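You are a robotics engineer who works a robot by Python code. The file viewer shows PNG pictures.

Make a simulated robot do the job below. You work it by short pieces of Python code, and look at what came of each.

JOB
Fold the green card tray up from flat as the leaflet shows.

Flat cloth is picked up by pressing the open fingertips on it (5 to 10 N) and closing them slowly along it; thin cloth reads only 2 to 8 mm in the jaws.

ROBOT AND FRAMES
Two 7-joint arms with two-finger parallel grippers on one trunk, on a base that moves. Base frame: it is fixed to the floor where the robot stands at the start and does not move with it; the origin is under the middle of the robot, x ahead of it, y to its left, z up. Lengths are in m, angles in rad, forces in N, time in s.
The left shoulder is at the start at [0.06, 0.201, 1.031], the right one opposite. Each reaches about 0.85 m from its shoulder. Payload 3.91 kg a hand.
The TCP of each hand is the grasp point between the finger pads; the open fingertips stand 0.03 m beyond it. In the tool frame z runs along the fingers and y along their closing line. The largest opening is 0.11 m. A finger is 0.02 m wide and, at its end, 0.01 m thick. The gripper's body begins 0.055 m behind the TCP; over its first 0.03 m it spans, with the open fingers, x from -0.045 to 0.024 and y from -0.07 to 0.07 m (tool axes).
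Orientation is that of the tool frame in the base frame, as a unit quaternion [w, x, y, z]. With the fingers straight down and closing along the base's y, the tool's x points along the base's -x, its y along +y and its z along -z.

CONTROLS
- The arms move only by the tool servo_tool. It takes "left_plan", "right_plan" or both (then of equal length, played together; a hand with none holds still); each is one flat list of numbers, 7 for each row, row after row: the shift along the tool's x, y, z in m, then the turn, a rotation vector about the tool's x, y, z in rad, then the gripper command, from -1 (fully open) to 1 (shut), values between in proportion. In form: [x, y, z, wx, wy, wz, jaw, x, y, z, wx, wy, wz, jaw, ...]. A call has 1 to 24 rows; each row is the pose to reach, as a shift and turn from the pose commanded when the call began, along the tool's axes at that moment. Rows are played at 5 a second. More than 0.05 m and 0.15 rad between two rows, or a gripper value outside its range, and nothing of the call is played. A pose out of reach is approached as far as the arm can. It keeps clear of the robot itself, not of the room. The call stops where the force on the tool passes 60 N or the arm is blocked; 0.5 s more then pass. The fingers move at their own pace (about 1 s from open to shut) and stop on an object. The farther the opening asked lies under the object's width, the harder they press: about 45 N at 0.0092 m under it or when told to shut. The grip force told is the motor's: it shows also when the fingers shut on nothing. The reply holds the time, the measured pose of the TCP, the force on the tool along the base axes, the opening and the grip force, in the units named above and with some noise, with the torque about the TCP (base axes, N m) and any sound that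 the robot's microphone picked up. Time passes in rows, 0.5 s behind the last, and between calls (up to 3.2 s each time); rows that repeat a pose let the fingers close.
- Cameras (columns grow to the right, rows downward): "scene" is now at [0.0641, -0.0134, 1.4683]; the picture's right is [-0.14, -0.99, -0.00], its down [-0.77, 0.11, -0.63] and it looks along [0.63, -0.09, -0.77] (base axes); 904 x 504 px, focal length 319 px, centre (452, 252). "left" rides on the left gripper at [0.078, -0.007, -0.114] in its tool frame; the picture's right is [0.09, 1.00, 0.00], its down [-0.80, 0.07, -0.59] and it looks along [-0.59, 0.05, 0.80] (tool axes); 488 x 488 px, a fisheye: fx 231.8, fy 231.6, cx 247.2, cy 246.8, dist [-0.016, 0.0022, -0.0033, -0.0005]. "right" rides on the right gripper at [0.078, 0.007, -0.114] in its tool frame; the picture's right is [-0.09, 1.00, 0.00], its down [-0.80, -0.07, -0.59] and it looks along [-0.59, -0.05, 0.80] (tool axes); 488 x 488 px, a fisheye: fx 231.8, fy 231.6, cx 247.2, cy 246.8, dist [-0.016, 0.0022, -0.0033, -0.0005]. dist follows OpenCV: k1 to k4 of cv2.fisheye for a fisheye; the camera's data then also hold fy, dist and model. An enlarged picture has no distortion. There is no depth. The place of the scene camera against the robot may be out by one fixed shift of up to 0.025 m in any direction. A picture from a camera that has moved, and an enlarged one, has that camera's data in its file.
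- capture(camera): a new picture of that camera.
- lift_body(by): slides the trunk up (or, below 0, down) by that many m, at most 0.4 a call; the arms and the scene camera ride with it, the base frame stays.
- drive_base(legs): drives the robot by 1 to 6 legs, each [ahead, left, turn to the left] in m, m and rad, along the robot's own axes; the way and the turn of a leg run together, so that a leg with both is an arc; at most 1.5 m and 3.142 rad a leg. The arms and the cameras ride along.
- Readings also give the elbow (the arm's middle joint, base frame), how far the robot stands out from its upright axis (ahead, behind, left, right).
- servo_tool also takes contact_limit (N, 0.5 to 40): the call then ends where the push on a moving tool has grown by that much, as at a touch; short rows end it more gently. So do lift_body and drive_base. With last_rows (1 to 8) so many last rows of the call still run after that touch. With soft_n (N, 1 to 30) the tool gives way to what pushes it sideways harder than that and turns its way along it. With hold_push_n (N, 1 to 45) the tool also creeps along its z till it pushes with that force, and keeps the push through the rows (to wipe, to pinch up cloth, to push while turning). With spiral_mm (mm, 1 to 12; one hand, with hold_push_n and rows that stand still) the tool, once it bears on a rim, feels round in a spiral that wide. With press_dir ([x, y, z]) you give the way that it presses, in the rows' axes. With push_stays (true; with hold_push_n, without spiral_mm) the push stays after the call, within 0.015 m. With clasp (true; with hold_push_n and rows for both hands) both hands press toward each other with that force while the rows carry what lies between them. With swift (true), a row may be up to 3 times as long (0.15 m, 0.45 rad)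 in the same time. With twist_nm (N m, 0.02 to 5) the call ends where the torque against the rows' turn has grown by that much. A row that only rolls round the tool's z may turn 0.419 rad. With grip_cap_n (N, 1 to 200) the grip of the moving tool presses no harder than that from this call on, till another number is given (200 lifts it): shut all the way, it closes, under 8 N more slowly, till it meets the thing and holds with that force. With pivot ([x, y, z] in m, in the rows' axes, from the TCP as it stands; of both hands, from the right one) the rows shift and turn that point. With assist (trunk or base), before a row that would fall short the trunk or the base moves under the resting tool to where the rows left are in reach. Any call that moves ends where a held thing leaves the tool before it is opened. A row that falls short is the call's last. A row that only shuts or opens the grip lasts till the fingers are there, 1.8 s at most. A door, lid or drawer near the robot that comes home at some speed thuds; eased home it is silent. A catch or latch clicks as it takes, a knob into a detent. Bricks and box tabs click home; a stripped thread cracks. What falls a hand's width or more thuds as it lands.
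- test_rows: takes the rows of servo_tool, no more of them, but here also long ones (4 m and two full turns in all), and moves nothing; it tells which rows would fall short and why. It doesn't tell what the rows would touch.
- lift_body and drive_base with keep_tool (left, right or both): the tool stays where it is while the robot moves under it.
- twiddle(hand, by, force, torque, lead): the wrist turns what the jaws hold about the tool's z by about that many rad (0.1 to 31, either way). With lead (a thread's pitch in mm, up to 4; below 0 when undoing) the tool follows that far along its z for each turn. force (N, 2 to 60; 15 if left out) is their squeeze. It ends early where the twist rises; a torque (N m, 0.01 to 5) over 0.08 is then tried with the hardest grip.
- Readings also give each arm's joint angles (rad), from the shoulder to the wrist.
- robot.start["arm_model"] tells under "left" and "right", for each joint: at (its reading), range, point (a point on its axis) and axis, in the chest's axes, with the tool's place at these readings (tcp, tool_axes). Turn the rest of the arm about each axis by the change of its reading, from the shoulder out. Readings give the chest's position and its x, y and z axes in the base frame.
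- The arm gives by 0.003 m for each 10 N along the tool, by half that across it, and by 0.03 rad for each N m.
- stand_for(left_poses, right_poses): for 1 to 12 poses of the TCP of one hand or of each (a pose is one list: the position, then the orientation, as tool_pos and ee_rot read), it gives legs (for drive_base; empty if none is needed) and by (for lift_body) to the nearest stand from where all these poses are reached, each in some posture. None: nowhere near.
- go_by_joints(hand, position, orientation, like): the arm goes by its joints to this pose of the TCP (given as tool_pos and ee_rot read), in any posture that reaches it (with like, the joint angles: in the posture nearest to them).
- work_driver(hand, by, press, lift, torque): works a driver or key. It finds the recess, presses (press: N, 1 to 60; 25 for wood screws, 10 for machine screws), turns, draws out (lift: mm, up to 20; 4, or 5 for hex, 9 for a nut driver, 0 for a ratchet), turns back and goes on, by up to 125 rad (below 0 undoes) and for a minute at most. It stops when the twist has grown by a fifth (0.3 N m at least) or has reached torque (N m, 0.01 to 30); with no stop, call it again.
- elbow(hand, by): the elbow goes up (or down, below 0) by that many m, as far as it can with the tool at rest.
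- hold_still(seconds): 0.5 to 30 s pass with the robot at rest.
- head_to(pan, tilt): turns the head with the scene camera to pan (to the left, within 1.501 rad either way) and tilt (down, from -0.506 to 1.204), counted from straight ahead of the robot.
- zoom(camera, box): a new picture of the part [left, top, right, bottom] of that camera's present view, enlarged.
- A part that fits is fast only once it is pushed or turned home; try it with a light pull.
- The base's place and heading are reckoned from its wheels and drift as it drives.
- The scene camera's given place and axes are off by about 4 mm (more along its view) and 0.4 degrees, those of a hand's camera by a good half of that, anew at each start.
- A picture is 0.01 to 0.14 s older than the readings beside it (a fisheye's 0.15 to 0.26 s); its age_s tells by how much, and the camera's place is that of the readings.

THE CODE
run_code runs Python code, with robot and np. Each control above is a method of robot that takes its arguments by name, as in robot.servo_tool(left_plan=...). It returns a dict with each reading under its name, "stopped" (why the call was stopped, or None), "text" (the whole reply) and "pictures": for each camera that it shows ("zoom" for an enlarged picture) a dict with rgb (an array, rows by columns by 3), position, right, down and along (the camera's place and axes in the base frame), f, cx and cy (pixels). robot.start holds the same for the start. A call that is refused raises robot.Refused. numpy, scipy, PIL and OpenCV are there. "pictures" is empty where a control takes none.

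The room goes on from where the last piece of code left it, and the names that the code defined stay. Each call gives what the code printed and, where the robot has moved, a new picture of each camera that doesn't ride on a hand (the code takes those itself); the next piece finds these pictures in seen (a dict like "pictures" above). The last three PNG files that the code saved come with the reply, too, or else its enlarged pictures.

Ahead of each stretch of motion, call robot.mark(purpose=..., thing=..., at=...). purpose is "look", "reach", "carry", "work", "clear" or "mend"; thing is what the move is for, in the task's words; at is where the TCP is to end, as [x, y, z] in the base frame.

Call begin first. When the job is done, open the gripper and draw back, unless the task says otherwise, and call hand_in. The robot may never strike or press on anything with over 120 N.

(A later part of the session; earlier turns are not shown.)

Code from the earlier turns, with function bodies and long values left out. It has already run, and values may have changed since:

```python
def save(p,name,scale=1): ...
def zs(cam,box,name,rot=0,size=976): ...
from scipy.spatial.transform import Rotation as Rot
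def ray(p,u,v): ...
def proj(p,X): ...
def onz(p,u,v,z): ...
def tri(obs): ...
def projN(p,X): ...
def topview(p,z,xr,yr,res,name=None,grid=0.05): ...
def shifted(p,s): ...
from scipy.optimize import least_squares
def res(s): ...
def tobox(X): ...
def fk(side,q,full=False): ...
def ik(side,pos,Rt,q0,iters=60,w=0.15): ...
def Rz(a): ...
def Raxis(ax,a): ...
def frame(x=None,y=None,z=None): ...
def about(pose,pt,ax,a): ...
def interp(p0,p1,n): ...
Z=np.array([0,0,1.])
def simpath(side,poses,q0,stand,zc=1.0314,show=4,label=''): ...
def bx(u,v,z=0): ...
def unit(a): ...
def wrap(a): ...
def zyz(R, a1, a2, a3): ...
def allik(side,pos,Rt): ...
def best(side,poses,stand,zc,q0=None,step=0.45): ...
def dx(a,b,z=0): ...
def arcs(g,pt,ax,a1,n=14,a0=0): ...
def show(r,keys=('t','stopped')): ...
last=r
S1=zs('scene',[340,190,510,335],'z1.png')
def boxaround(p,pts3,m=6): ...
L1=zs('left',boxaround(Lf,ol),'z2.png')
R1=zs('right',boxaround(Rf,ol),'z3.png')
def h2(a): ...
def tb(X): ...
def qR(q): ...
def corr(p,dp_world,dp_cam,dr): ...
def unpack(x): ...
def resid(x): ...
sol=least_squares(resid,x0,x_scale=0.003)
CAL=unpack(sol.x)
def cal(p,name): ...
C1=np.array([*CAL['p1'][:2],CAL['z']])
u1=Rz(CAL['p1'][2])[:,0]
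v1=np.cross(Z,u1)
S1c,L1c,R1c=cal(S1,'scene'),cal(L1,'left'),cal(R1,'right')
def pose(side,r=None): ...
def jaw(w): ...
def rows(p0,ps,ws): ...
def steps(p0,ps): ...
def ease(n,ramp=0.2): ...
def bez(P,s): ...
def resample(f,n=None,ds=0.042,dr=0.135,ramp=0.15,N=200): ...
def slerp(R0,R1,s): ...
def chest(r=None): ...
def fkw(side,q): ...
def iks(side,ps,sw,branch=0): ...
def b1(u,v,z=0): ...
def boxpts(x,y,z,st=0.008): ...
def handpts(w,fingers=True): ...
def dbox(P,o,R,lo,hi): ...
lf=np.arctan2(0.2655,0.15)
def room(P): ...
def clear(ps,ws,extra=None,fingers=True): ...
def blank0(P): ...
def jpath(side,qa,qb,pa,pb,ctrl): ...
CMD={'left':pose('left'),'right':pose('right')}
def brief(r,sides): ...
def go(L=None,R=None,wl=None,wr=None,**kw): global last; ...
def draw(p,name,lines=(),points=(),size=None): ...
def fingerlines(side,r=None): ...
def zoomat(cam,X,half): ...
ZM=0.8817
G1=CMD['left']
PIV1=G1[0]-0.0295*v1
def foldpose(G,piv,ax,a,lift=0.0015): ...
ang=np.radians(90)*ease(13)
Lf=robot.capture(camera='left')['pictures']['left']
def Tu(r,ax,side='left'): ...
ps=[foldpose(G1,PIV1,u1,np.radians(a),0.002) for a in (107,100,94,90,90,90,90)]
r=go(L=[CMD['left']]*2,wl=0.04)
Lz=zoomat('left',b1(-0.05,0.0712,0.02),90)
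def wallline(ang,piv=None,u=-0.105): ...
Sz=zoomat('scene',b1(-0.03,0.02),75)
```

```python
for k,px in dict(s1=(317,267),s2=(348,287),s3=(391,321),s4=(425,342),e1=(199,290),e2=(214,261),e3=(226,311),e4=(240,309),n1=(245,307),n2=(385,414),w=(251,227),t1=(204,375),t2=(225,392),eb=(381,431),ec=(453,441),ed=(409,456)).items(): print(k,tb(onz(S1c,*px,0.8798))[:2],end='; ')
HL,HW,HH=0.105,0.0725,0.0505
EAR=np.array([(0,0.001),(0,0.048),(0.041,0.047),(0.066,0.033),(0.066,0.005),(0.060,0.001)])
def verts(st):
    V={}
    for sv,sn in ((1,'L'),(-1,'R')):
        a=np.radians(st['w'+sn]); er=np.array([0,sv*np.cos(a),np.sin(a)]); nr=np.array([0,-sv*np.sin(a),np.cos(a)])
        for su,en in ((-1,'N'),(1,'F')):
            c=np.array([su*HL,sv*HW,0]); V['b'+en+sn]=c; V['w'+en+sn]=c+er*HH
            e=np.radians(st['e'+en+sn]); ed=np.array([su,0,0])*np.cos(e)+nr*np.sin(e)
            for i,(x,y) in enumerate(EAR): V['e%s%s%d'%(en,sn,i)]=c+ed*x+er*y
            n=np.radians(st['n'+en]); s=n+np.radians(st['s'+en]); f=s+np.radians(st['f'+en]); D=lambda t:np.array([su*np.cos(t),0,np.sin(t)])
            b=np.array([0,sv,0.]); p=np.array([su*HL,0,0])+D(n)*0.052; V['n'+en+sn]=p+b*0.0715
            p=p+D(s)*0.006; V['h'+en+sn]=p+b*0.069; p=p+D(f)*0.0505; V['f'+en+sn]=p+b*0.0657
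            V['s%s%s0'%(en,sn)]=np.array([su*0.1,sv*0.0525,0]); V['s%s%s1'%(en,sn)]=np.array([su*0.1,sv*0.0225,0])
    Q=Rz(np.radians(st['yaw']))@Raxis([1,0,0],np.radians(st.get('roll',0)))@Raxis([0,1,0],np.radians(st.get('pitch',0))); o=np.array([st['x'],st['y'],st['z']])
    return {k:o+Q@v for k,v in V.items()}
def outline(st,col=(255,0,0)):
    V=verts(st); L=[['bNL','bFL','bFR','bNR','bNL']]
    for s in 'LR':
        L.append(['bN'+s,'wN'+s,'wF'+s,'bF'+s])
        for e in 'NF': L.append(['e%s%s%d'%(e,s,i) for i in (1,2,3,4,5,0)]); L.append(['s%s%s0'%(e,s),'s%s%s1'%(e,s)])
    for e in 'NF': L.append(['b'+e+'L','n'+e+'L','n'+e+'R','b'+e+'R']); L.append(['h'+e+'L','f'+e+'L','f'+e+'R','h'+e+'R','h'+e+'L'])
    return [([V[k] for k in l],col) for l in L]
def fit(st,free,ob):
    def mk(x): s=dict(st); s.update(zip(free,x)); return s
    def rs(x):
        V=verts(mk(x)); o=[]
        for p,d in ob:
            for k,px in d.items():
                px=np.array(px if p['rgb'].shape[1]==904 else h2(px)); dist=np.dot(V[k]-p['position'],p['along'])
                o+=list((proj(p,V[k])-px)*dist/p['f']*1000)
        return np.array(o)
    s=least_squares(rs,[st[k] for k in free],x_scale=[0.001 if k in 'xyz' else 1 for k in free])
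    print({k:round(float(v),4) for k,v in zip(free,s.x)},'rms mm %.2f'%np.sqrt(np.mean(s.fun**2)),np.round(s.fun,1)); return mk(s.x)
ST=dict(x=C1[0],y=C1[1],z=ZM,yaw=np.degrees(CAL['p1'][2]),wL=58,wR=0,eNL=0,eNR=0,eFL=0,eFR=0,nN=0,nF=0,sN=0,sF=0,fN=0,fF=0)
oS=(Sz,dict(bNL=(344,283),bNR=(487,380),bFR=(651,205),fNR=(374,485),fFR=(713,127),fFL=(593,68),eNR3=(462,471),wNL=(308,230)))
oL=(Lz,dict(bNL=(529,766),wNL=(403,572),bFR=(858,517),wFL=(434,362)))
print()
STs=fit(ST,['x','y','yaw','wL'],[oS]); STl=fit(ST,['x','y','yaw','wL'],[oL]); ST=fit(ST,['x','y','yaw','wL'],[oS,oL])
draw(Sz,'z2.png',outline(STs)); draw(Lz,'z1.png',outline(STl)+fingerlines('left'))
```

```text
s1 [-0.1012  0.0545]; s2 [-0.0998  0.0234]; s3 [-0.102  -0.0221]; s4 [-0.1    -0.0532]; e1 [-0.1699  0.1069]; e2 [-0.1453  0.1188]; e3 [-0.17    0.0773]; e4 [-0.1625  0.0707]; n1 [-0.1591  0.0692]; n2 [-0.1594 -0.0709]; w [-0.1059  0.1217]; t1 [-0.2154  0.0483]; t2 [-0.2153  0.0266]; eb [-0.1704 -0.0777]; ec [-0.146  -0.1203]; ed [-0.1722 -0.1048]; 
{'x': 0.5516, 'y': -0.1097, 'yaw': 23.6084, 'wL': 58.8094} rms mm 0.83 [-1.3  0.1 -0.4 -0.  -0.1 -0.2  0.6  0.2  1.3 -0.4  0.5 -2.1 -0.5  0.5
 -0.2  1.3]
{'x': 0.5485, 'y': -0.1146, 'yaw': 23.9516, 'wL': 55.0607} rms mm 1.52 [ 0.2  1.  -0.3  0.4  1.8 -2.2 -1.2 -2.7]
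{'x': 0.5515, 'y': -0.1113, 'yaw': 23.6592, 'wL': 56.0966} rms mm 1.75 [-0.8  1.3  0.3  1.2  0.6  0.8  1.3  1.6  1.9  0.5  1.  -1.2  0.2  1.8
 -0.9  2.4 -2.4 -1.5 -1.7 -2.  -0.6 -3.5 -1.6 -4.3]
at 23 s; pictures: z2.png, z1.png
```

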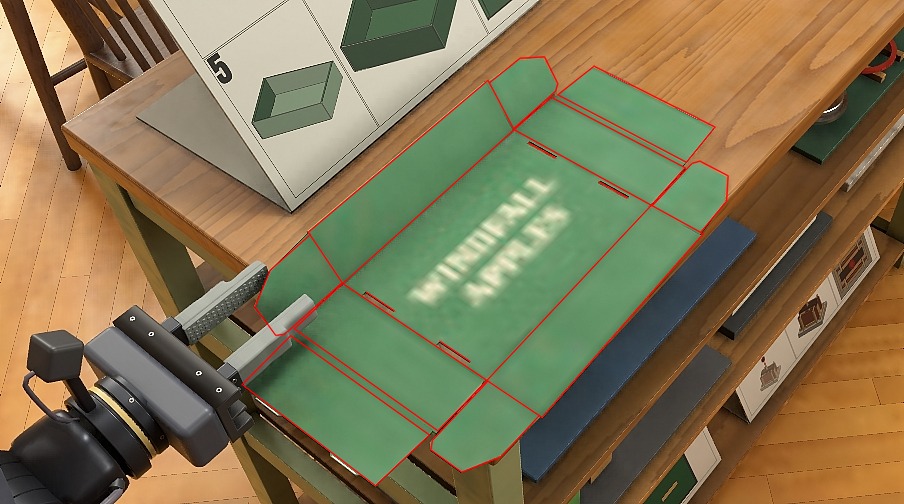

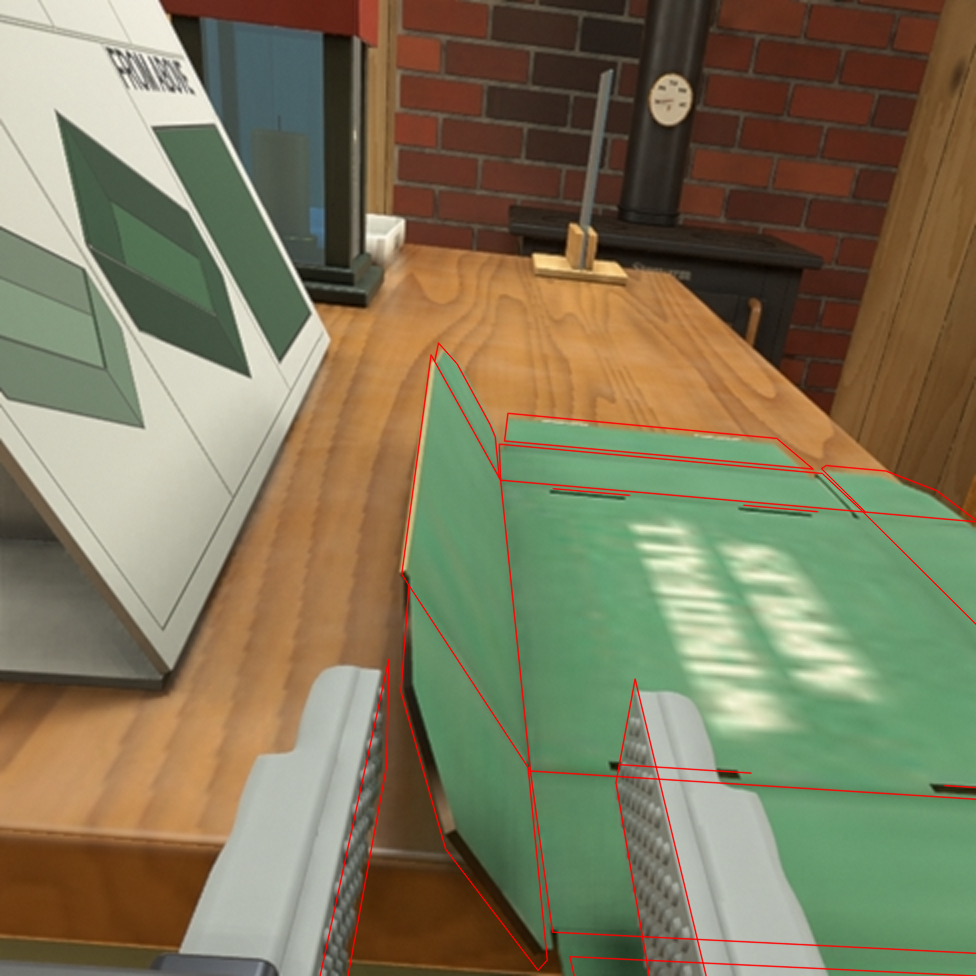

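```python
for i in range(3):
    c=robot.capture(camera='left'); p=c['pictures']['left']; s=robot.capture(camera='scene')['pictures']['scene']
    print(c.keys(),p['position'],p['along'],p['right'],s['position'],s['along'])
pl=pose('left'); p=c['pictures']['left']
print(pl[1].T@(p['position']-pl[0]),pl[1].T@p['along'],pl[1].T@p['right'])
print(S1['position'],S1['along'],S1['right'],s['right'],last['chest position'],last['robot x, y, heading'])
Sz2=zoomat('scene',b1(-0.15,0.07,0.02),28); draw(Sz2,'z2.png',fingerlines('left')+outline(STs,(0,0,255)))
```

```text
dict_keys(['stopped', 'text', 'taken', 'pictures']) [ 0.2515 -0.1428  0.9912] [ 0.7626  0.2461 -0.5983] [ 0.3732 -0.9227  0.0962] [ 0.3521 -0.6009  1.5477] [ 0.3159  0.5489 -0.7739]
dict_keys(['stopped', 'text', 'taken', 'pictures']) [ 0.2515 -0.1428  0.9912] [ 0.7626  0.2461 -0.5983] [ 0.3732 -0.9227  0.0962] [ 0.3521 -0.6009  1.5477] [ 0.3159  0.5489 -0.7739]
dict_keys(['stopped', 'text', 'taken', 'pictures']) [ 0.2515 -0.1428  0.9912] [ 0.7626  0.2461 -0.5983] [ 0.3732 -0.9227  0.0962] [ 0.3521 -0.6009  1.5477] [ 0.3159  0.5489 -0.7739]
[ 0.078  -0.0077 -0.1143] [-0.593   0.0534  0.8035] [ 0.089   0.996  -0.0006]
[ 0.3521 -0.6013  1.5479] [ 0.3159  0.5492 -0.7737] [ 0.867  -0.4983  0.0003] [ 0.8669 -0.4985  0.0003] [0.3168, -0.6539, 1.1104] [0.3165, -0.6547, 1.187]
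at 23 s; pictures: z2.png
```

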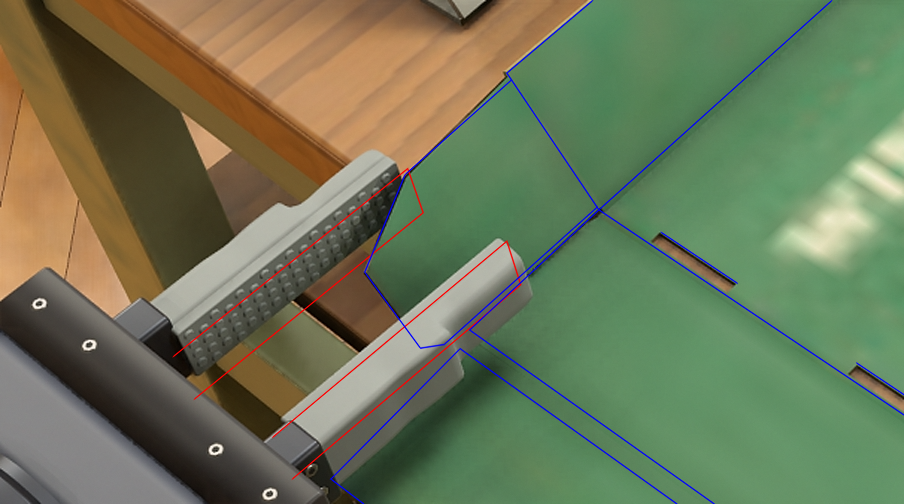

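```python
def uncal(p,name):
    q=dict(p); k={'scene':('sc','sr'),'left':('lc','lr'),'right':('rc','rr')}[name]
    M=np.stack([p['right'],p['down'],p['along']],1)@Rot.from_rotvec(CAL[k[1]]).as_matrix().T
    q['right'],q['down'],q['along']=M.T; q['position']=p['position']-M@CAL[k[0]]-(CAL['sw'] if name=='scene' else 0); return q
RAW=dict(S2=uncal(Sz,'scene'),S2b=uncal(Sz2,'scene'),L2=uncal(Lz,'left')); PL2=pose('left')
def resid2(x):
    P=unpack(x); z3=np.zeros(3); o=list(resid(x[:34]))
    o.append((P['z']-0.8826)/0.001)
    st=dict(ST); st.update(x=x[34],y=x[35],yaw=x[36],wL=x[37],z=P['z'])
    global HL,HW
    HL,HW=P['dims'][0]; V=verts(st)
    cs=corr(RAW['S2'],P['sw'],P['sc'],P['sr']); cb=corr(RAW['S2b'],P['sw'],P['sc'],P['sr']); cl=corr(RAW['L2'],z3,P['lc'],P['lr'])
    for k,px in oS[1].items(): o+=list((proj(cs,V[k])-px)/1.5)
    for k,px in oL[1].items(): o+=list((proj(cl,V[k])-h2(px))/2.0)
    g=x[38:41]; dp=x[41:44]
    for s,ps_,pl_ in ((-1,(390,162),(381,670)),(1,(500,239),(638,692))):
        X=PL2[0]+PL2[1]@np.array([g[0],s*(0.02+g[1]),g[2]])
        o+=list((proj(cb,X+dp)-ps_)/2.0)+list((proj(cl,X)-h2(pl_))/2.0)
    return np.r_[o,(g-[0.009,0.001,0.029])/0.001,dp/0.0005]
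x0=np.r_[sol.x,ST['x'],ST['y'],ST['yaw'],57,0.009,0.001,0.029,0,0,0]
sol2=least_squares(resid2,x0,x_scale=np.r_[np.full(36,0.003),1,1,np.full(6,0.001)]); resid2(sol2.x)
CAL=unpack(sol2.x); print(np.sqrt(np.mean(sol2.fun**2)))
for k in CAL: print(k,CAL[k])
print(sol2.x[34:])
ST.update(x=sol2.x[34],y=sol2.x[35],yaw=sol2.x[36],wL=sol2.x[37],z=CAL['z']-0.0009)
draw(cal(RAW['S2b'],'scene'),'z2.png',fingerlines('left')+outline(ST,(0,0,255))); draw(cal(RAW['L2'],'left'),'z1.png',fingerlines('left')+outline(ST,(0,0,255)))
ZM=ST['z']; C1=np.array([*CAL['p1'][:2],ZM]); u1=Rz(CAL['p1'][2])[:,0]; v1=np.cross(Z,u1); RB1=np.stack([u1,v1,Z],1); RL=RB1@Raxis([1,0,0],lf)
S1c,L1c,R1c=cal(S1,'scene'),cal(L1,'left'),cal(R1,'right')
for nm,p,px in (('near edge',S1c,(218,256)),('far corner',S1c,(14,103)),('right edge',S1c,(697,178)),('right edge',S1c,(873,0)),('near edge L',L1c,h2((897,634))),('right L',L1c,h2((222,636))),('near R',R1c,h2((768,532))),('rightR',R1c,h2((0,688))),('leaf',S1c,(249,188))):
    print(nm,tb(onz(p,*px,C1[2]-0.001)))
print(tb(np.array([ST['x'],ST['y'],ZM])),tb(PL2[0]))
```

```text
0.6042807090387043
sw [-0.0152 -0.004  -0.0048]
sc [ 0.0015  0.0019 -0.0013]
sr [ 0.0003 -0.0002 -0.0078]
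lc [ 0.0003 -0.0017 -0.0029]
lr [ 0.0048 -0.0046 -0.0001]
rc [0.0007 0.     0.0014]
rr [-0.0006 -0.0004  0.0025]
p0 [ 0.5561 -0.1029  0.3588]
p1 [ 0.548  -0.1102  0.3855]
z 0.8816033206488804
dims [[0.1041 0.0721]
 [0.2126 0.0654]
 [0.17   0.1051]]
[ 0.5516 -0.1125 23.6331 55.5853  0.01    0.0013  0.0285 -0.0004  0.0002
  0.0002]
near edge [-0.1389  0.1205 -0.001 ]
far corner [-0.138   0.3784 -0.001 ]
right edge [ 0.1509 -0.1174 -0.001 ]
right edge [ 0.4355 -0.1235 -0.001 ]
near edge L [-0.1381  0.121  -0.001 ]
right L [ 0.1545 -0.1148 -0.001 ]
near R [-0.1371  0.1235 -0.001 ]
rightR [ 0.2144 -0.1236 -0.001 ]
leaf [-0.0787  0.1531 -0.001 ]
[ 0.0025 -0.0034  0.    ] [-0.1733  0.073   0.0317]
at 23 s; pictures: z2.png, z1.png
```

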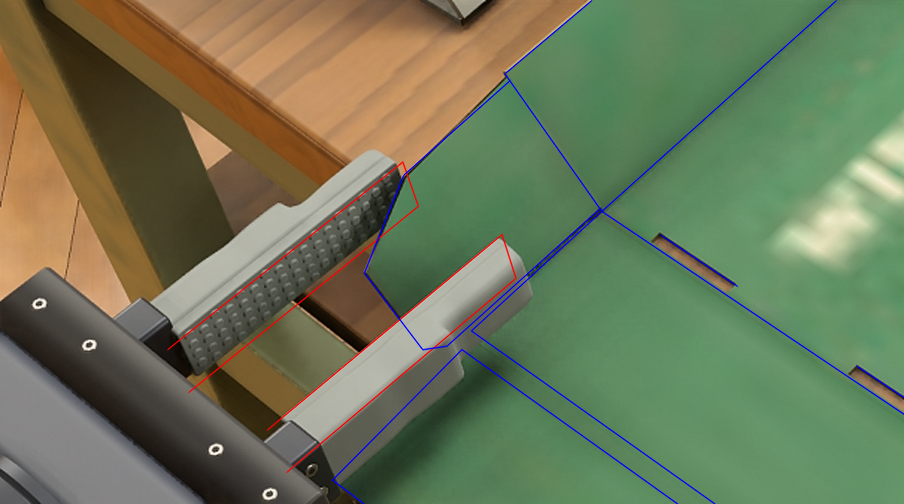

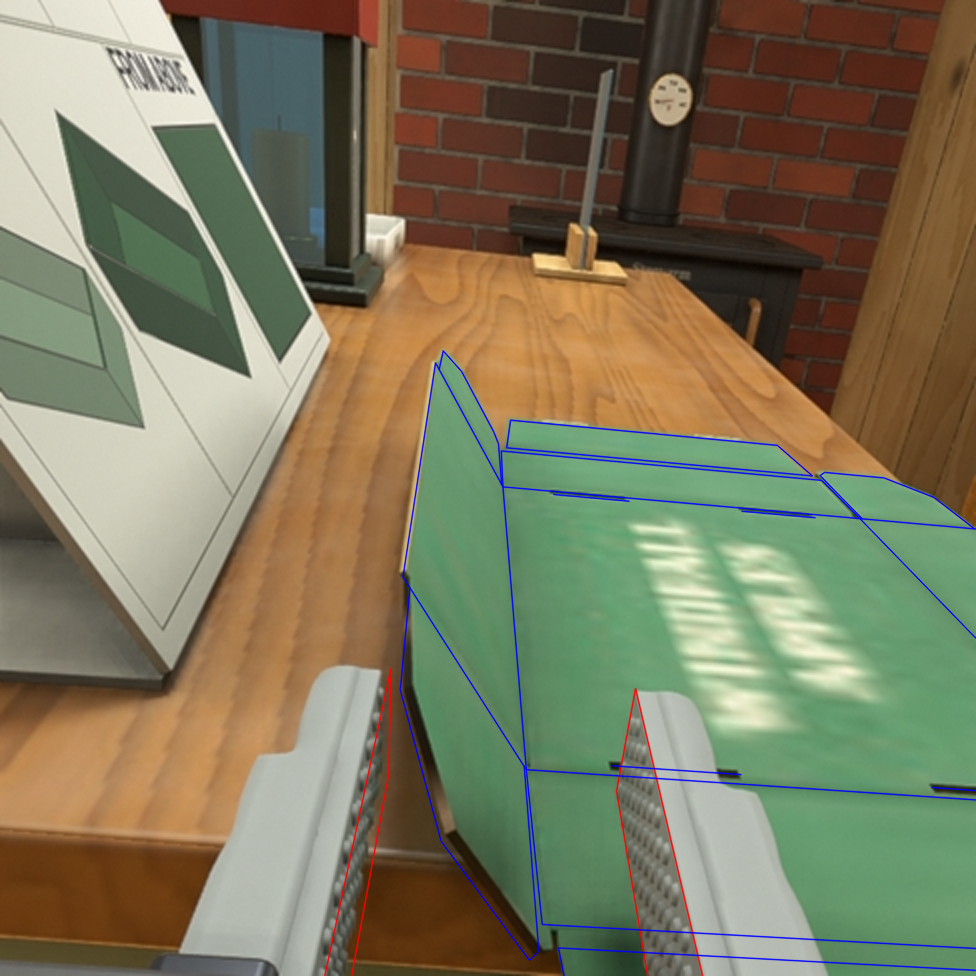

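```python
def tray(st=None):
    st=st or ST; Q=Rz(np.radians(st['yaw'])); return np.array([st['x'],st['y'],st['z']]),Q[:,0],Q[:,1],Q
def earwallgrip(st,sv,ang,r=0.036,ua=-0.146,slant=15):
    o,a,b,Q=tray(st); t=np.radians(ang); er=sv*b*np.cos(t)+Z*np.sin(t); piv=o+sv*HW*b; s=np.radians(slant)
    R=frame(x=er,z=a*np.cos(s)-er*np.sin(s)); return (piv+ua*a+r*er-0.03*R[:,2],R),piv,a*sv
o,a_,b_,Q=tray()
for slant,rr in ((10,0.036),(15,0.036),(20,0.036),(15,0.039)):
  for ang in (120,140,150,160):
    G,piv,ax=earwallgrip(ST,1,ang,r=rr,slant=slant); P=handpts(0.001)@G[1].T+G[0]; q=(P-o)@Q
    m=(q[:,0]>-0.217)&(np.abs(q[:,1])<0.072); nb=len(handpts(0.001,False))
    print(slant,rr,ang,'lowest over flap %.4f'%q[m,2].min(),q[m][q[m,2].argmin()],'body front %.4f'%q[:nb,0].max(),'table %.4f'%room(P)['table'])
```

```text
10 0.036 120 lowest over flap 0.0174 [-0.1477  0.0499  0.0174] body front -0.2255 table 0.0210
10 0.036 140 lowest over flap 0.0061 [-0.1775  0.0376  0.0061] body front -0.2255 table 0.0134
10 0.036 150 lowest over flap 0.0000 [-0.1775  0.037   0.    ] body front -0.2255 table 0.0099
10 0.036 160 lowest over flap -0.0061 [-0.1775  0.0375 -0.0061] body front -0.2255 table 0.0074
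15 0.036 120 lowest over flap 0.0176 [-0.1486  0.0498  0.0176] body front -0.2219 table 0.0215
15 0.036 140 lowest over flap 0.0079 [-0.1778  0.0354  0.0079] body front -0.2219 table 0.0140
15 0.036 150 lowest over flap 0.0014 [-0.1778  0.0346  0.0014] body front -0.2219 table 0.0106
15 0.036 160 lowest over flap -0.0051 [-0.1778  0.0349 -0.0051] body front -0.2219 table 0.0074
20 0.036 120 lowest over flap 0.0178 [-0.1494  0.0497  0.0178] body front -0.2177 table 0.0220
20 0.036 140 lowest over flap 0.0091 [-0.1494  0.0449  0.0091] body front -0.2177 table 0.0146
20 0.036 150 lowest over flap 0.0028 [-0.178   0.0322  0.0028] body front -0.2177 table 0.0114
20 0.036 160 lowest over flap -0.0042 [-0.178   0.0323 -0.0042] body front -0.2177 table 0.0073
15 0.039 120 lowest over flap 0.0202 [-0.1486  0.0483  0.0202] body front -0.2219 table 0.0239
15 0.039 140 lowest over flap 0.0098 [-0.1778  0.0331  0.0098] body front -0.2219 table 0.0155
15 0.039 150 lowest over flap 0.0029 [-0.1778  0.032   0.0029] body front -0.2219 table 0.0115
15 0.039 160 lowest over flap -0.0041 [-0.1778  0.0321 -0.0041] body front -0.2219 table 0.0080
at 23 s; pictures: none, as the robot has not moved
```

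```python
G,piv,ax=earwallgrip(ST,1,55.6,r=0.037,ua=-0.147)
p0=CMD['left']; ps=[(p0[0]+(G[0]-p0[0])*s,slerp(p0[1],G[1],s)) for s in (0.14,0.35,0.57,0.79,0.95,1,1)]
print(steps(p0,ps))
fp=[foldpose(G,piv,ax,a,0.002) for a in np.radians(150-55.6)*ease(14)]
print(robot.test_rows(left_plan=rows(p0,ps+fp,0.04))['text'],steps(G,fp))
robot.mark(purpose='reach',thing='ear of the far long wall',at=[float(x) for x in G[0]])
r=go(L=ps,wl=[0.04,0.04,0.04,0.04,0.025,0,0])
if r['stopped'] is None and r['left_width']>0.0003:
    robot.mark(purpose='work',thing='bend the far long wall well past upright against spring-back',at=[float(x) for x in fp[-1][0]])
    r=go(L=fp+[fp[-1]],wl=0,contact_limit=15)
Sz=zoomat('scene',b1(-0.03,0.02),75); s=dict(ST); s['wL']=150; draw(Sz,'z2.png',outline(s))
Lf=robot.capture(camera='left')['pictures']['left']; save(Lf,'l.png',2)
```

```text
(np.float64(0.0036552835048155345), 0.1431520146130943)
every row is in reach (np.float64(0.0062643072952472045), 0.13832846413407573)
t 24.4 stopped: None
  left pos [ 0.3512 -0.0921  0.9178] err(mm) [-0.2  1.7  0.2] rot err 0.011 F [-0.2, 0.9, 0.0] T [-0.03, 0.02, -0.02] w 0.0120 grip 0.2 q [0.311, 0.963, -0.202, 1.789, 1.689, 1.157, 0.86] 
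  >> left joints allow a turn about the tool's z of: [3.84, -2.094]
t 28.5 stopped: None
  left pos [ 0.3766 -0.1513  0.9085] err(mm) [-0.5  1.2  3.4] rot err 0.027 F [-3.4, 2.4, 9.0] T [-0.41, -0.81, -0.05] w 0.0018 grip 44.6 q [0.065, 1.122, -0.298, 2.142, 2.424, 1.529, -1.21] 
  >> left joints allow a turn about the tool's z of: [2.443, -5.934]
at 28 s; pictures: scene, z2.png, l.png
```

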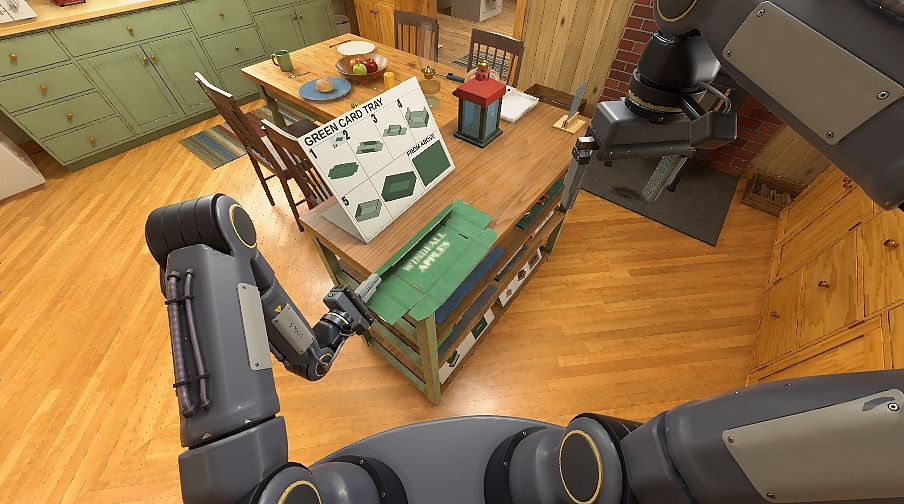

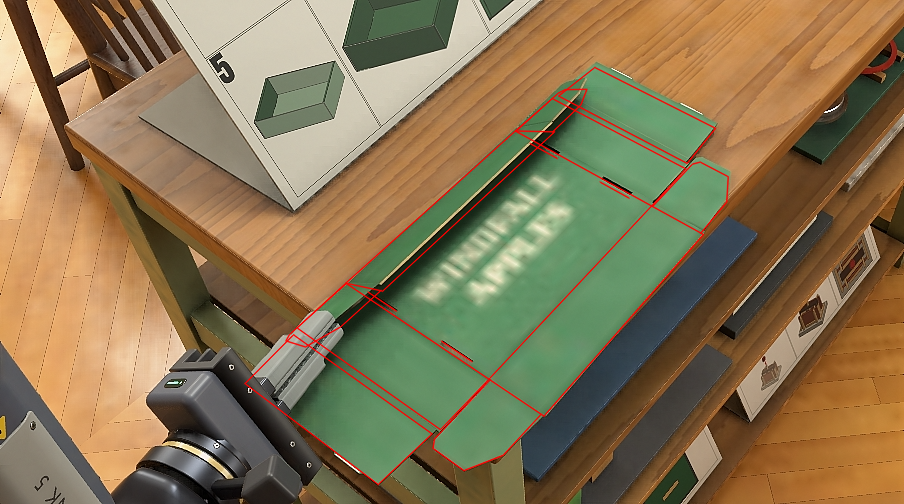

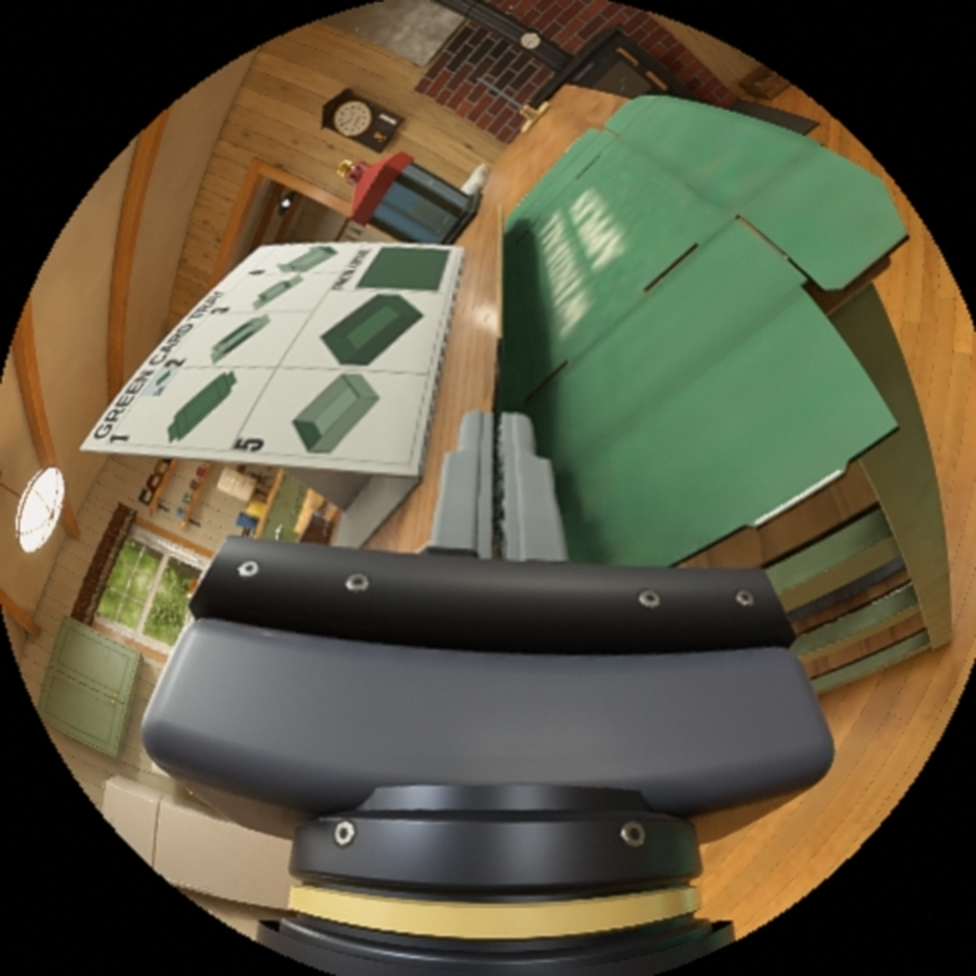

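```python
pl=pose('left'); Lz=zoomat('left',b1(-0.08,0.03,0.01),110); draw(Lz,'z1.png',outline(s)+fingerlines('left'))
Sz=zoomat('scene',b1(0.08,0.04),35); draw(Sz,'z2.png',outline(s))
Sz3=zoomat('scene',b1(-0.13,0.02),35); draw(Sz3,'z3.png',outline(s)+fingerlines('left'))
```

```text
at 28 s; pictures: z1.png, z2.png, z3.png
```

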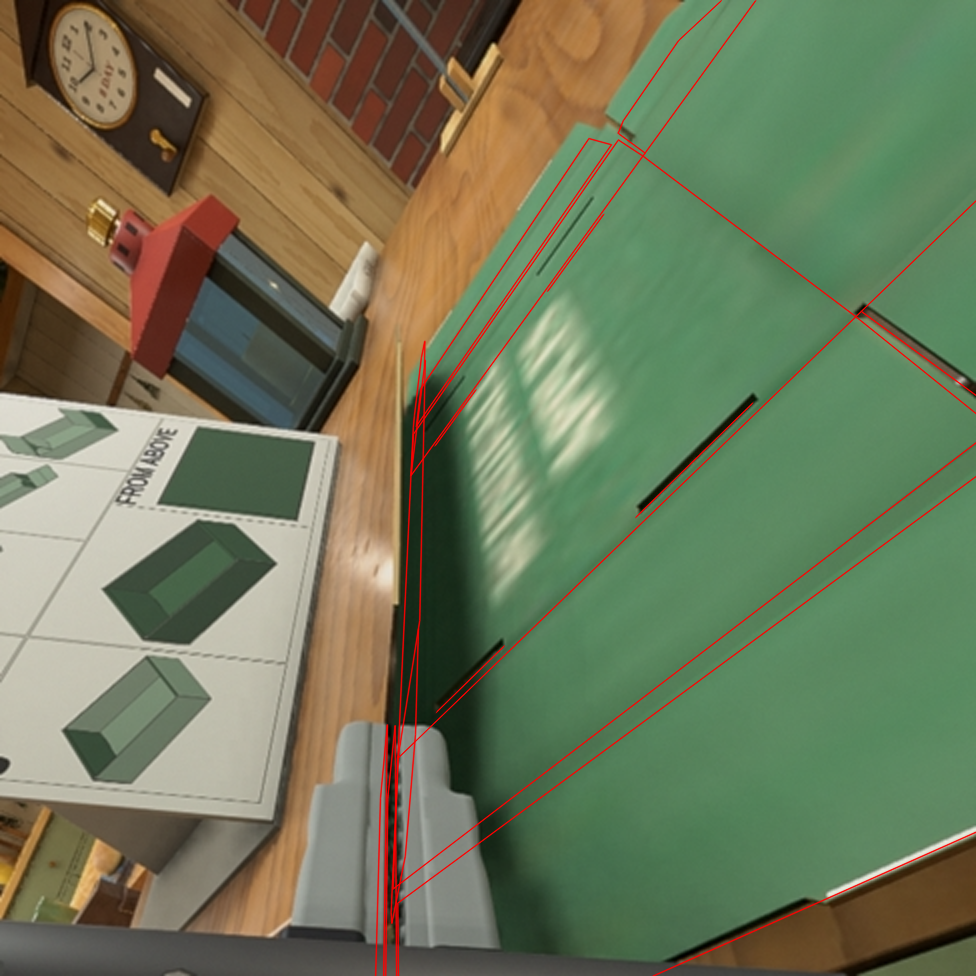

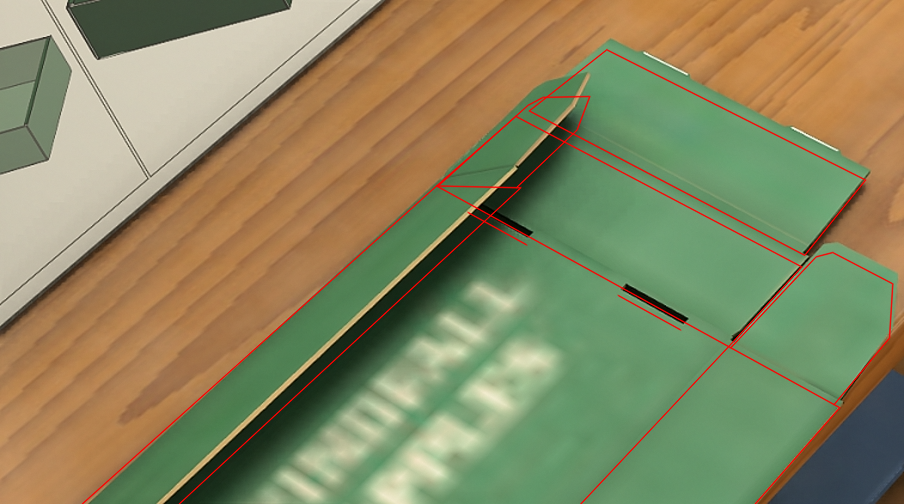

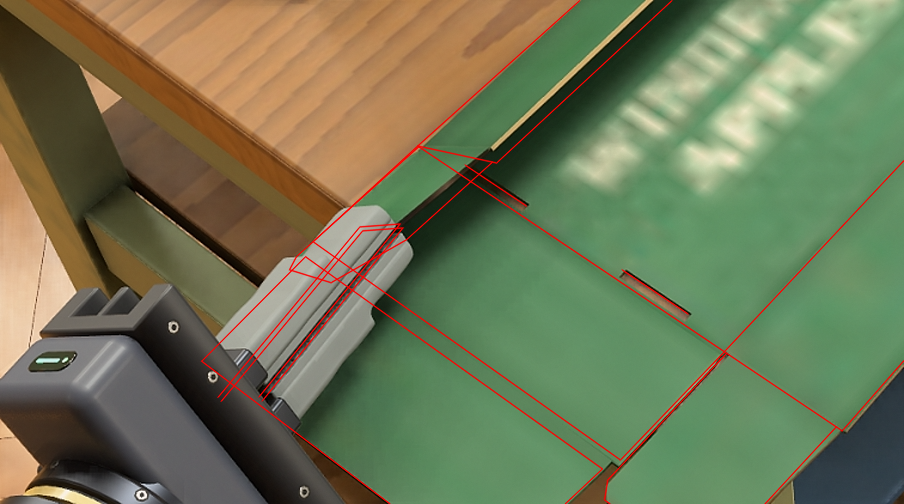

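```python
fp=[foldpose(G,piv,ax,np.radians(a-55.6),0.002) for a in 150-(150-83)*ease(10)]
robot.mark(purpose='work',thing='ease the far long wall back to upright and let go',at=[float(x) for x in fp[-1][0]])
r=go(L=fp+[fp[-1]]*2,wl=[0]*10+[0.04]*2)
Lz=zoomat('left',b1(-0.05,0.05,0.02),100); s=dict(ST); s['wL']=85; draw(Lz,'z1.png',outline(s)+fingerlines('left'))
Sz=zoomat('scene',b1(-0.01,0.0),70); draw(Sz,'z2.png',outline(s))
```

```text
t 31.5 stopped: None
  left pos [ 0.3596 -0.1105  0.9271] err(mm) [0.3 1.5 1. ] rot err 0.010 F [0.0, -1.0, -0.1] T [0.01, 0.03, 0.03] w 0.0398 grip 0.1 q [0.267, 0.895, -0.178, 1.958, 1.897, 1.073, 0.229] 
  >> left joints allow a turn about the tool's z of: [4.014, -2.793]
at 32 s; pictures: scene, z1.png, z2.png
```

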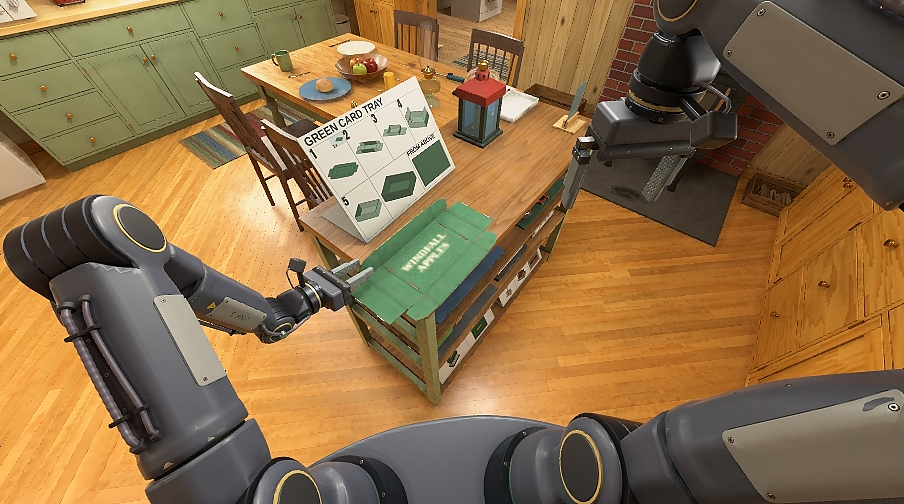

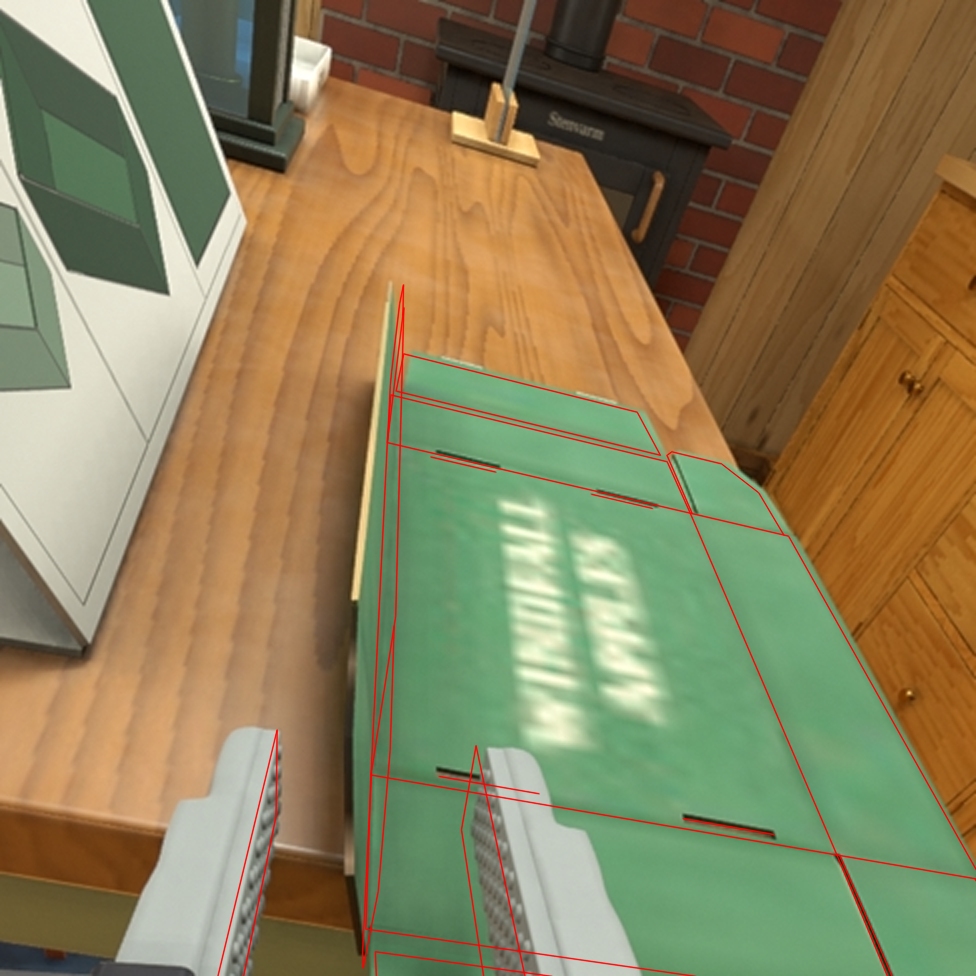

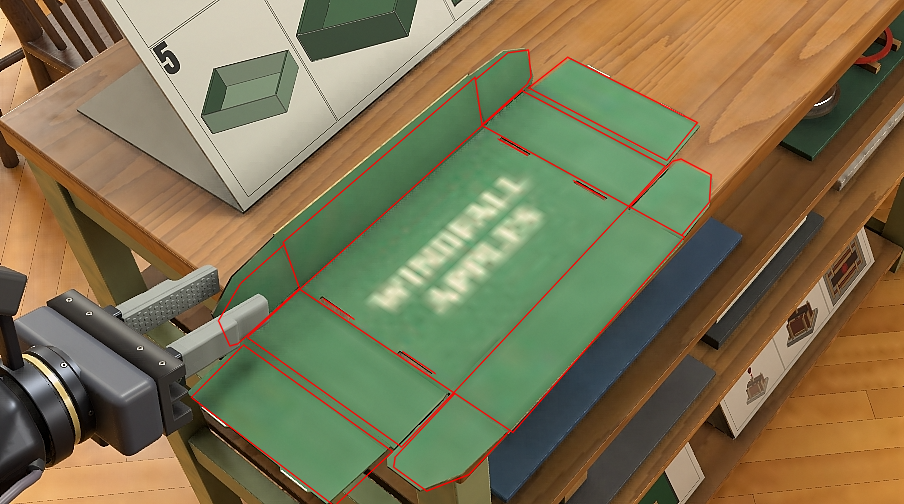

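```python
HH=0.0515
oS=(Sz,dict(bNL=(299,286),bNR=(449,393),bFR=(630,209),fNR=(331,502),fFR=(699,123),fFL=(570,58),wNL=(275,234),wFL=(468,75),eNR3=(423,489)))
oL=(Lz,dict(bNR=(838,855),bFR=(697,514),wNL=(356,600),sNL0=(437,770),sNR0=(775,835),sNR1=(684,816),sFL0=(437,452),sFR0=(657,506)))
ST=fit(ST,['x','y','yaw','wL'],[oS,oL]); fit(ST,['x','y','yaw','wL'],[oS]);fit(ST,['x','y','yaw','wL'],[oL])
draw(Lz,'z1.png',outline(ST)+fingerlines('left'))
```

```text
{'x': 0.5522, 'y': -0.1129, 'yaw': 22.8638, 'wL': 75.4051} rms mm 0.96 [ 0.6  0.8  1.8 -0.5 -0.1 -1.2 -0.1  1.4  1.   1.1  1.  -0.3 -0.2  0.4
  1.  -1.8  0.1  0.8 -1.   0.2 -1.4  0.2 -0.3  1.3 -0.3  0.8 -0.9 -0.1
 -1.1  0.5 -1.1  1.9 -0.3  1.5]
{'x': 0.5517, 'y': -0.1124, 'yaw': 22.8897, 'wL': 76.1682} rms mm 0.84 [-0.1  0.7  1.2 -0.7 -0.8 -1.4 -0.7  1.2  0.2  0.9  0.2 -0.5 -0.4  0.4
  0.8 -1.8 -0.5  0.6]
{'x': 0.5538, 'y': -0.1134, 'yaw': 22.795, 'wL': 74.582} rms mm 0.67 [-0.5 -0.6 -0.5 -0.2  0.   0.7  0.6  0.  -0.3 -0.9 -0.5 -0.3  0.   1.6
  0.6  1.2]
at 32 s; pictures: z1.png
```

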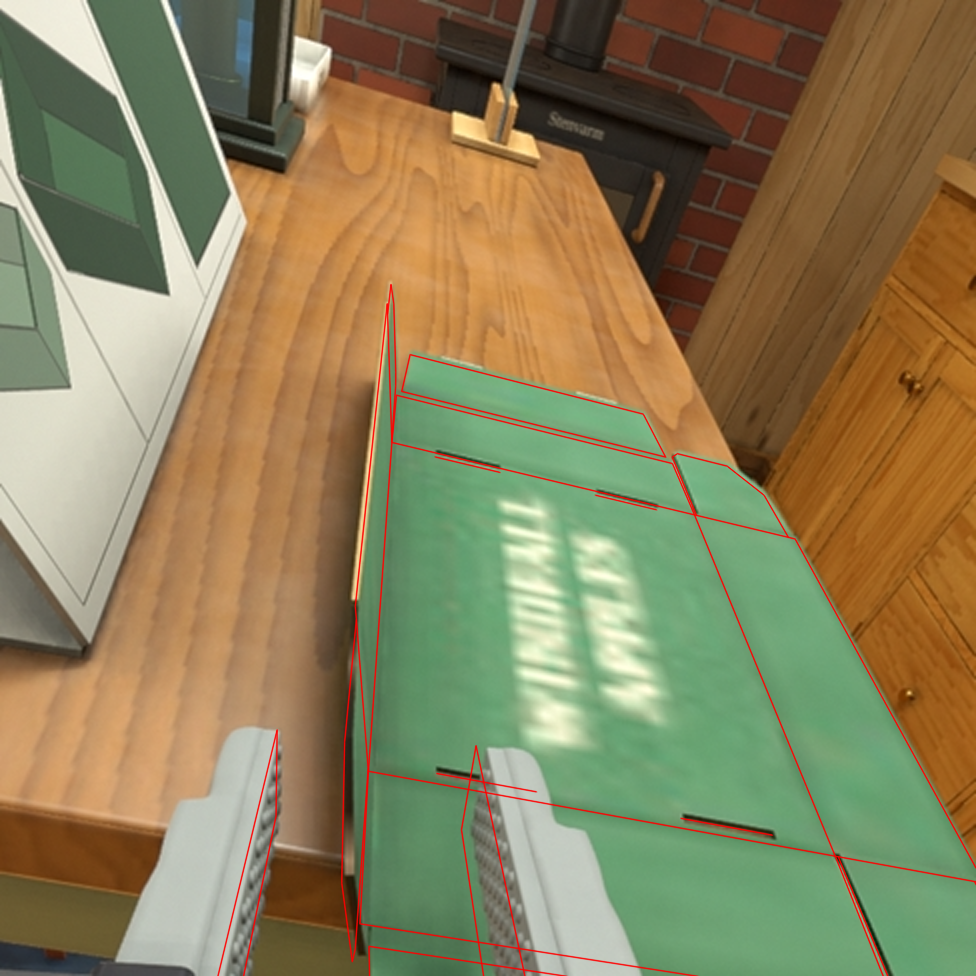

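```python
from scipy.spatial import cKDTree
def quadpts(a,b,c,d,st=0.003):
    n=int(max(np.linalg.norm(b-a),np.linalg.norm(c-d))/st)+2; m=int(max(np.linalg.norm(d-a),np.linalg.norm(c-b))/st)+2
    s=np.linspace(0,1,n)[:,None,None];t=np.linspace(0,1,m)[None,:,None]
    return ((a*(1-s)+b*s)*(1-t)+(d*(1-s)+c*s)*t).reshape(-1,3)
def panels(st):
    V=verts(st); o={'base':quadpts(V['bNL'],V['bFL'],V['bFR'],V['bNR'])}
    for s in 'LR':
        o['w'+s]=quadpts(V['bN'+s],V['bF'+s],V['wF'+s],V['wN'+s])
        for e in 'NF':
            E=[V['e%s%s%d'%(e,s,i)] for i in range(6)]; o['e'+e+s]=np.vstack([quadpts(E[0],E[1],E[2],E[5]),quadpts(E[2],E[3],E[4],E[5])])
    for e in 'NF':
        o['n'+e]=quadpts(V['b'+e+'L'],V['b'+e+'R'],V['n'+e+'R'],V['n'+e+'L']); d=unit(V['f'+e+'L']+V['f'+e+'R']-V['h'+e+'L']-V['h'+e+'R'])*0.003
        o['f'+e]=np.vstack([quadpts(V['n'+e+'L'],V['n'+e+'R'],V['h'+e+'R'],V['h'+e+'L']),quadpts(V['h'+e+'L'],V['h'+e+'R'],V['f'+e+'R']+d,V['f'+e+'L']+d)])
    return o
def cardclear(st,skip=()):
    T={k:cKDTree(v) for k,v in panels(st).items() if k not in skip}
    return lambda P:{k:t.query(P)[0].min() for k,t in T.items()}
def near(d,th=0.03): return {k:v for k,v in d.items() if v[0]<th}
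GR,pivR,axR=earwallgrip(ST,-1,0,r=0.033,ua=-0.151,slant=12); GR=(GR[0]+0.001*Z,GR[1])
o,a_,b_,Q=tray(); p0=pose('left'); CMD['left']=p0
PRE=(GR[0]-0.04*GR[1][:,2],GR[1])
def smooth(x): x=np.clip(x,0,1); return x*x*(3-2*x)
ctrl=[p0[0],p0[0]-0.085*p0[1][:,2],o-0.235*a_+0.0*b_+0.065*Z,o-0.235*a_-0.13*b_+0.045*Z,PRE[0]-0.02*GR[1][:,2]-0.005*Z,PRE[0]]
f=lambda s:(bez(ctrl,s),slerp(p0[1],PRE[1],smooth((s-0.08)/0.85)))
psA,S=resample(f); print(len(psA),steps(p0,psA),near(clear(psA,0.04,cardclear(ST))))
print(near(clear([GR],0.04,cardclear(ST))))
Dc=b1(-0.0535,-0.049); DY=np.degrees(CAL['p1'][2])-45
def moved(st,s): 
    q=dict(st); q.update(x=st['x']+(Dc[0]-st['x'])*s,y=st['y']+(Dc[1]-st['y'])*s,yaw=st['yaw']+(DY-st['yaw'])*s); return q
def carry(G,st0,st1):
    o0,_,_,Q0=tray(st0); o1,_,_,Q1=tray(st1); M=Q1@Q0.T; return (o1+M@(G[0]-o0),M@G[1])
ss=ease(10,0.3); psB=[carry(GR,ST,moved(ST,s)) for s in ss]; print(steps(GR,psB),near(clear(psB,0.002)), [round(room(np.vstack(list(panels(moved(ST,s)).values())))['leaf'],3) for s in ss])
STd=moved(ST,1); G2,piv2,ax2=earwallgrip(STd,-1,0,r=0.033,ua=-0.151,slant=12)
psC=[foldpose(psB[-1],piv2,ax2,a,0.001) for a in np.radians(142)*ease(20)]; print(steps(psB[-1],psC))
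s=dict(STd); s['wR']=142; print(near(clear(psC[-1:],0.002,cardclear(s,['eNR']))))
print(robot.test_rows(left_plan=rows(p0,psA[2::3]+[GR]+psB[2::3]+psB[-1:]+psC[3::4],0.04))['text'])
```

```text
15 (np.float64(0.031200343195670995), 0.1379761194293394) {'eNL': (0.0132, 0), 'eNR': (0.0286, 14), 'fN': (0.0098, 8)}
{'table': (0.0067, 0), 'eNR': (0.019, 0)}
(np.float64(0.020576467107428168), 0.10309144986448432) {'table': (0.0131, 0)} [np.float64(0.081), np.float64(0.079), np.float64(0.075), np.float64(0.071), np.float64(0.067), np.float64(0.062), np.float64(0.056), np.float64(0.05), np.float64(0.046), np.float64(0.043)]
(np.float64(0.005847870836403077), 0.14578632575482076)
{'nN': (0.006, 0), 'fN': (0.0037, 0)}
left hand would fall short: row 3, 4, 5, 6, 7, 8 (row 3: the arm would meet the robot's body; short by 0.011 m and 0.087 rad; another posture of the arm reaches the last pose; with assist the robot looks for a place from which the rows are in reach)
at 32 s; pictures: scene
```

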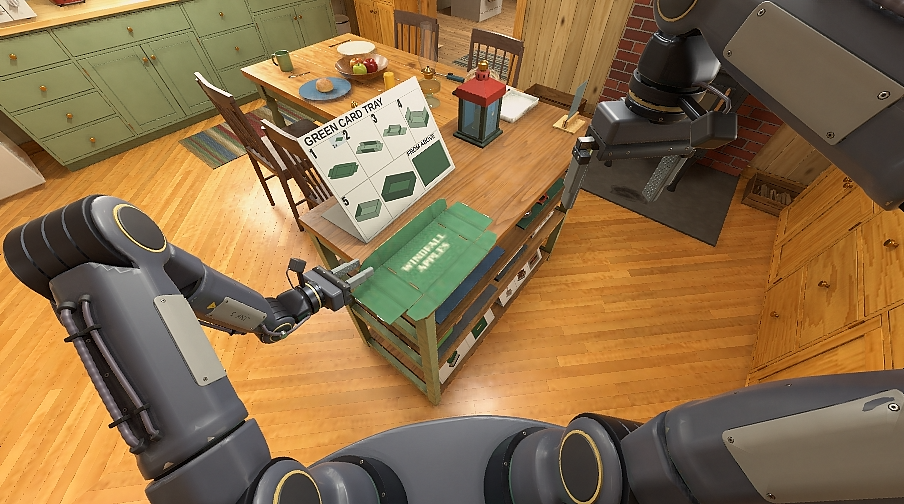

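```python
GF=(o-0.215*a_+0.01*b_+0.0007*Z,frame(x=-b_,z=a_))
ctrl=[p0[0],p0[0]-0.075*p0[1][:,2],o-0.285*a_+0.05*b_+0.04*Z,o-0.30*a_+0.01*b_-0.008*Z,GF[0]-0.05*a_-0.002*Z,GF[0]-0.03*a_,GF[0]]
f=lambda s:(bez(ctrl,s),slerp(p0[1],GF[1],smooth((s-0.04)/0.7)))
psA,S=resample(f,ds=0.025); print(len(psA),steps(p0,psA),near(clear(psA,0.04,cardclear(ST))))
psB=[carry(GF,ST,moved(ST,s)) for s in ss]; print(steps(GF,psB),near(clear(psB,0.002)))
G2=(G2[0]+0.001*Z,G2[1])
psC=[foldpose(G2,piv2,ax2,a,0.001) for a in np.radians(142)*ease(20)]
print(robot.test_rows(left_plan=rows(p0,psA[2::3]+[GF]+psB[2::3]+psB[-1:]+[G2]+psC[3::4],0.04))['text'])
```

```text
17 (np.float64(0.025316941934514194), 0.14072226731458054) {'eNL': (0.0142, 0), 'fN': (0.0193, 16)}
(np.float64(0.015571957481051567), 0.10309144986448429) {}
every row is in reach
at 32 s; pictures: scene
```

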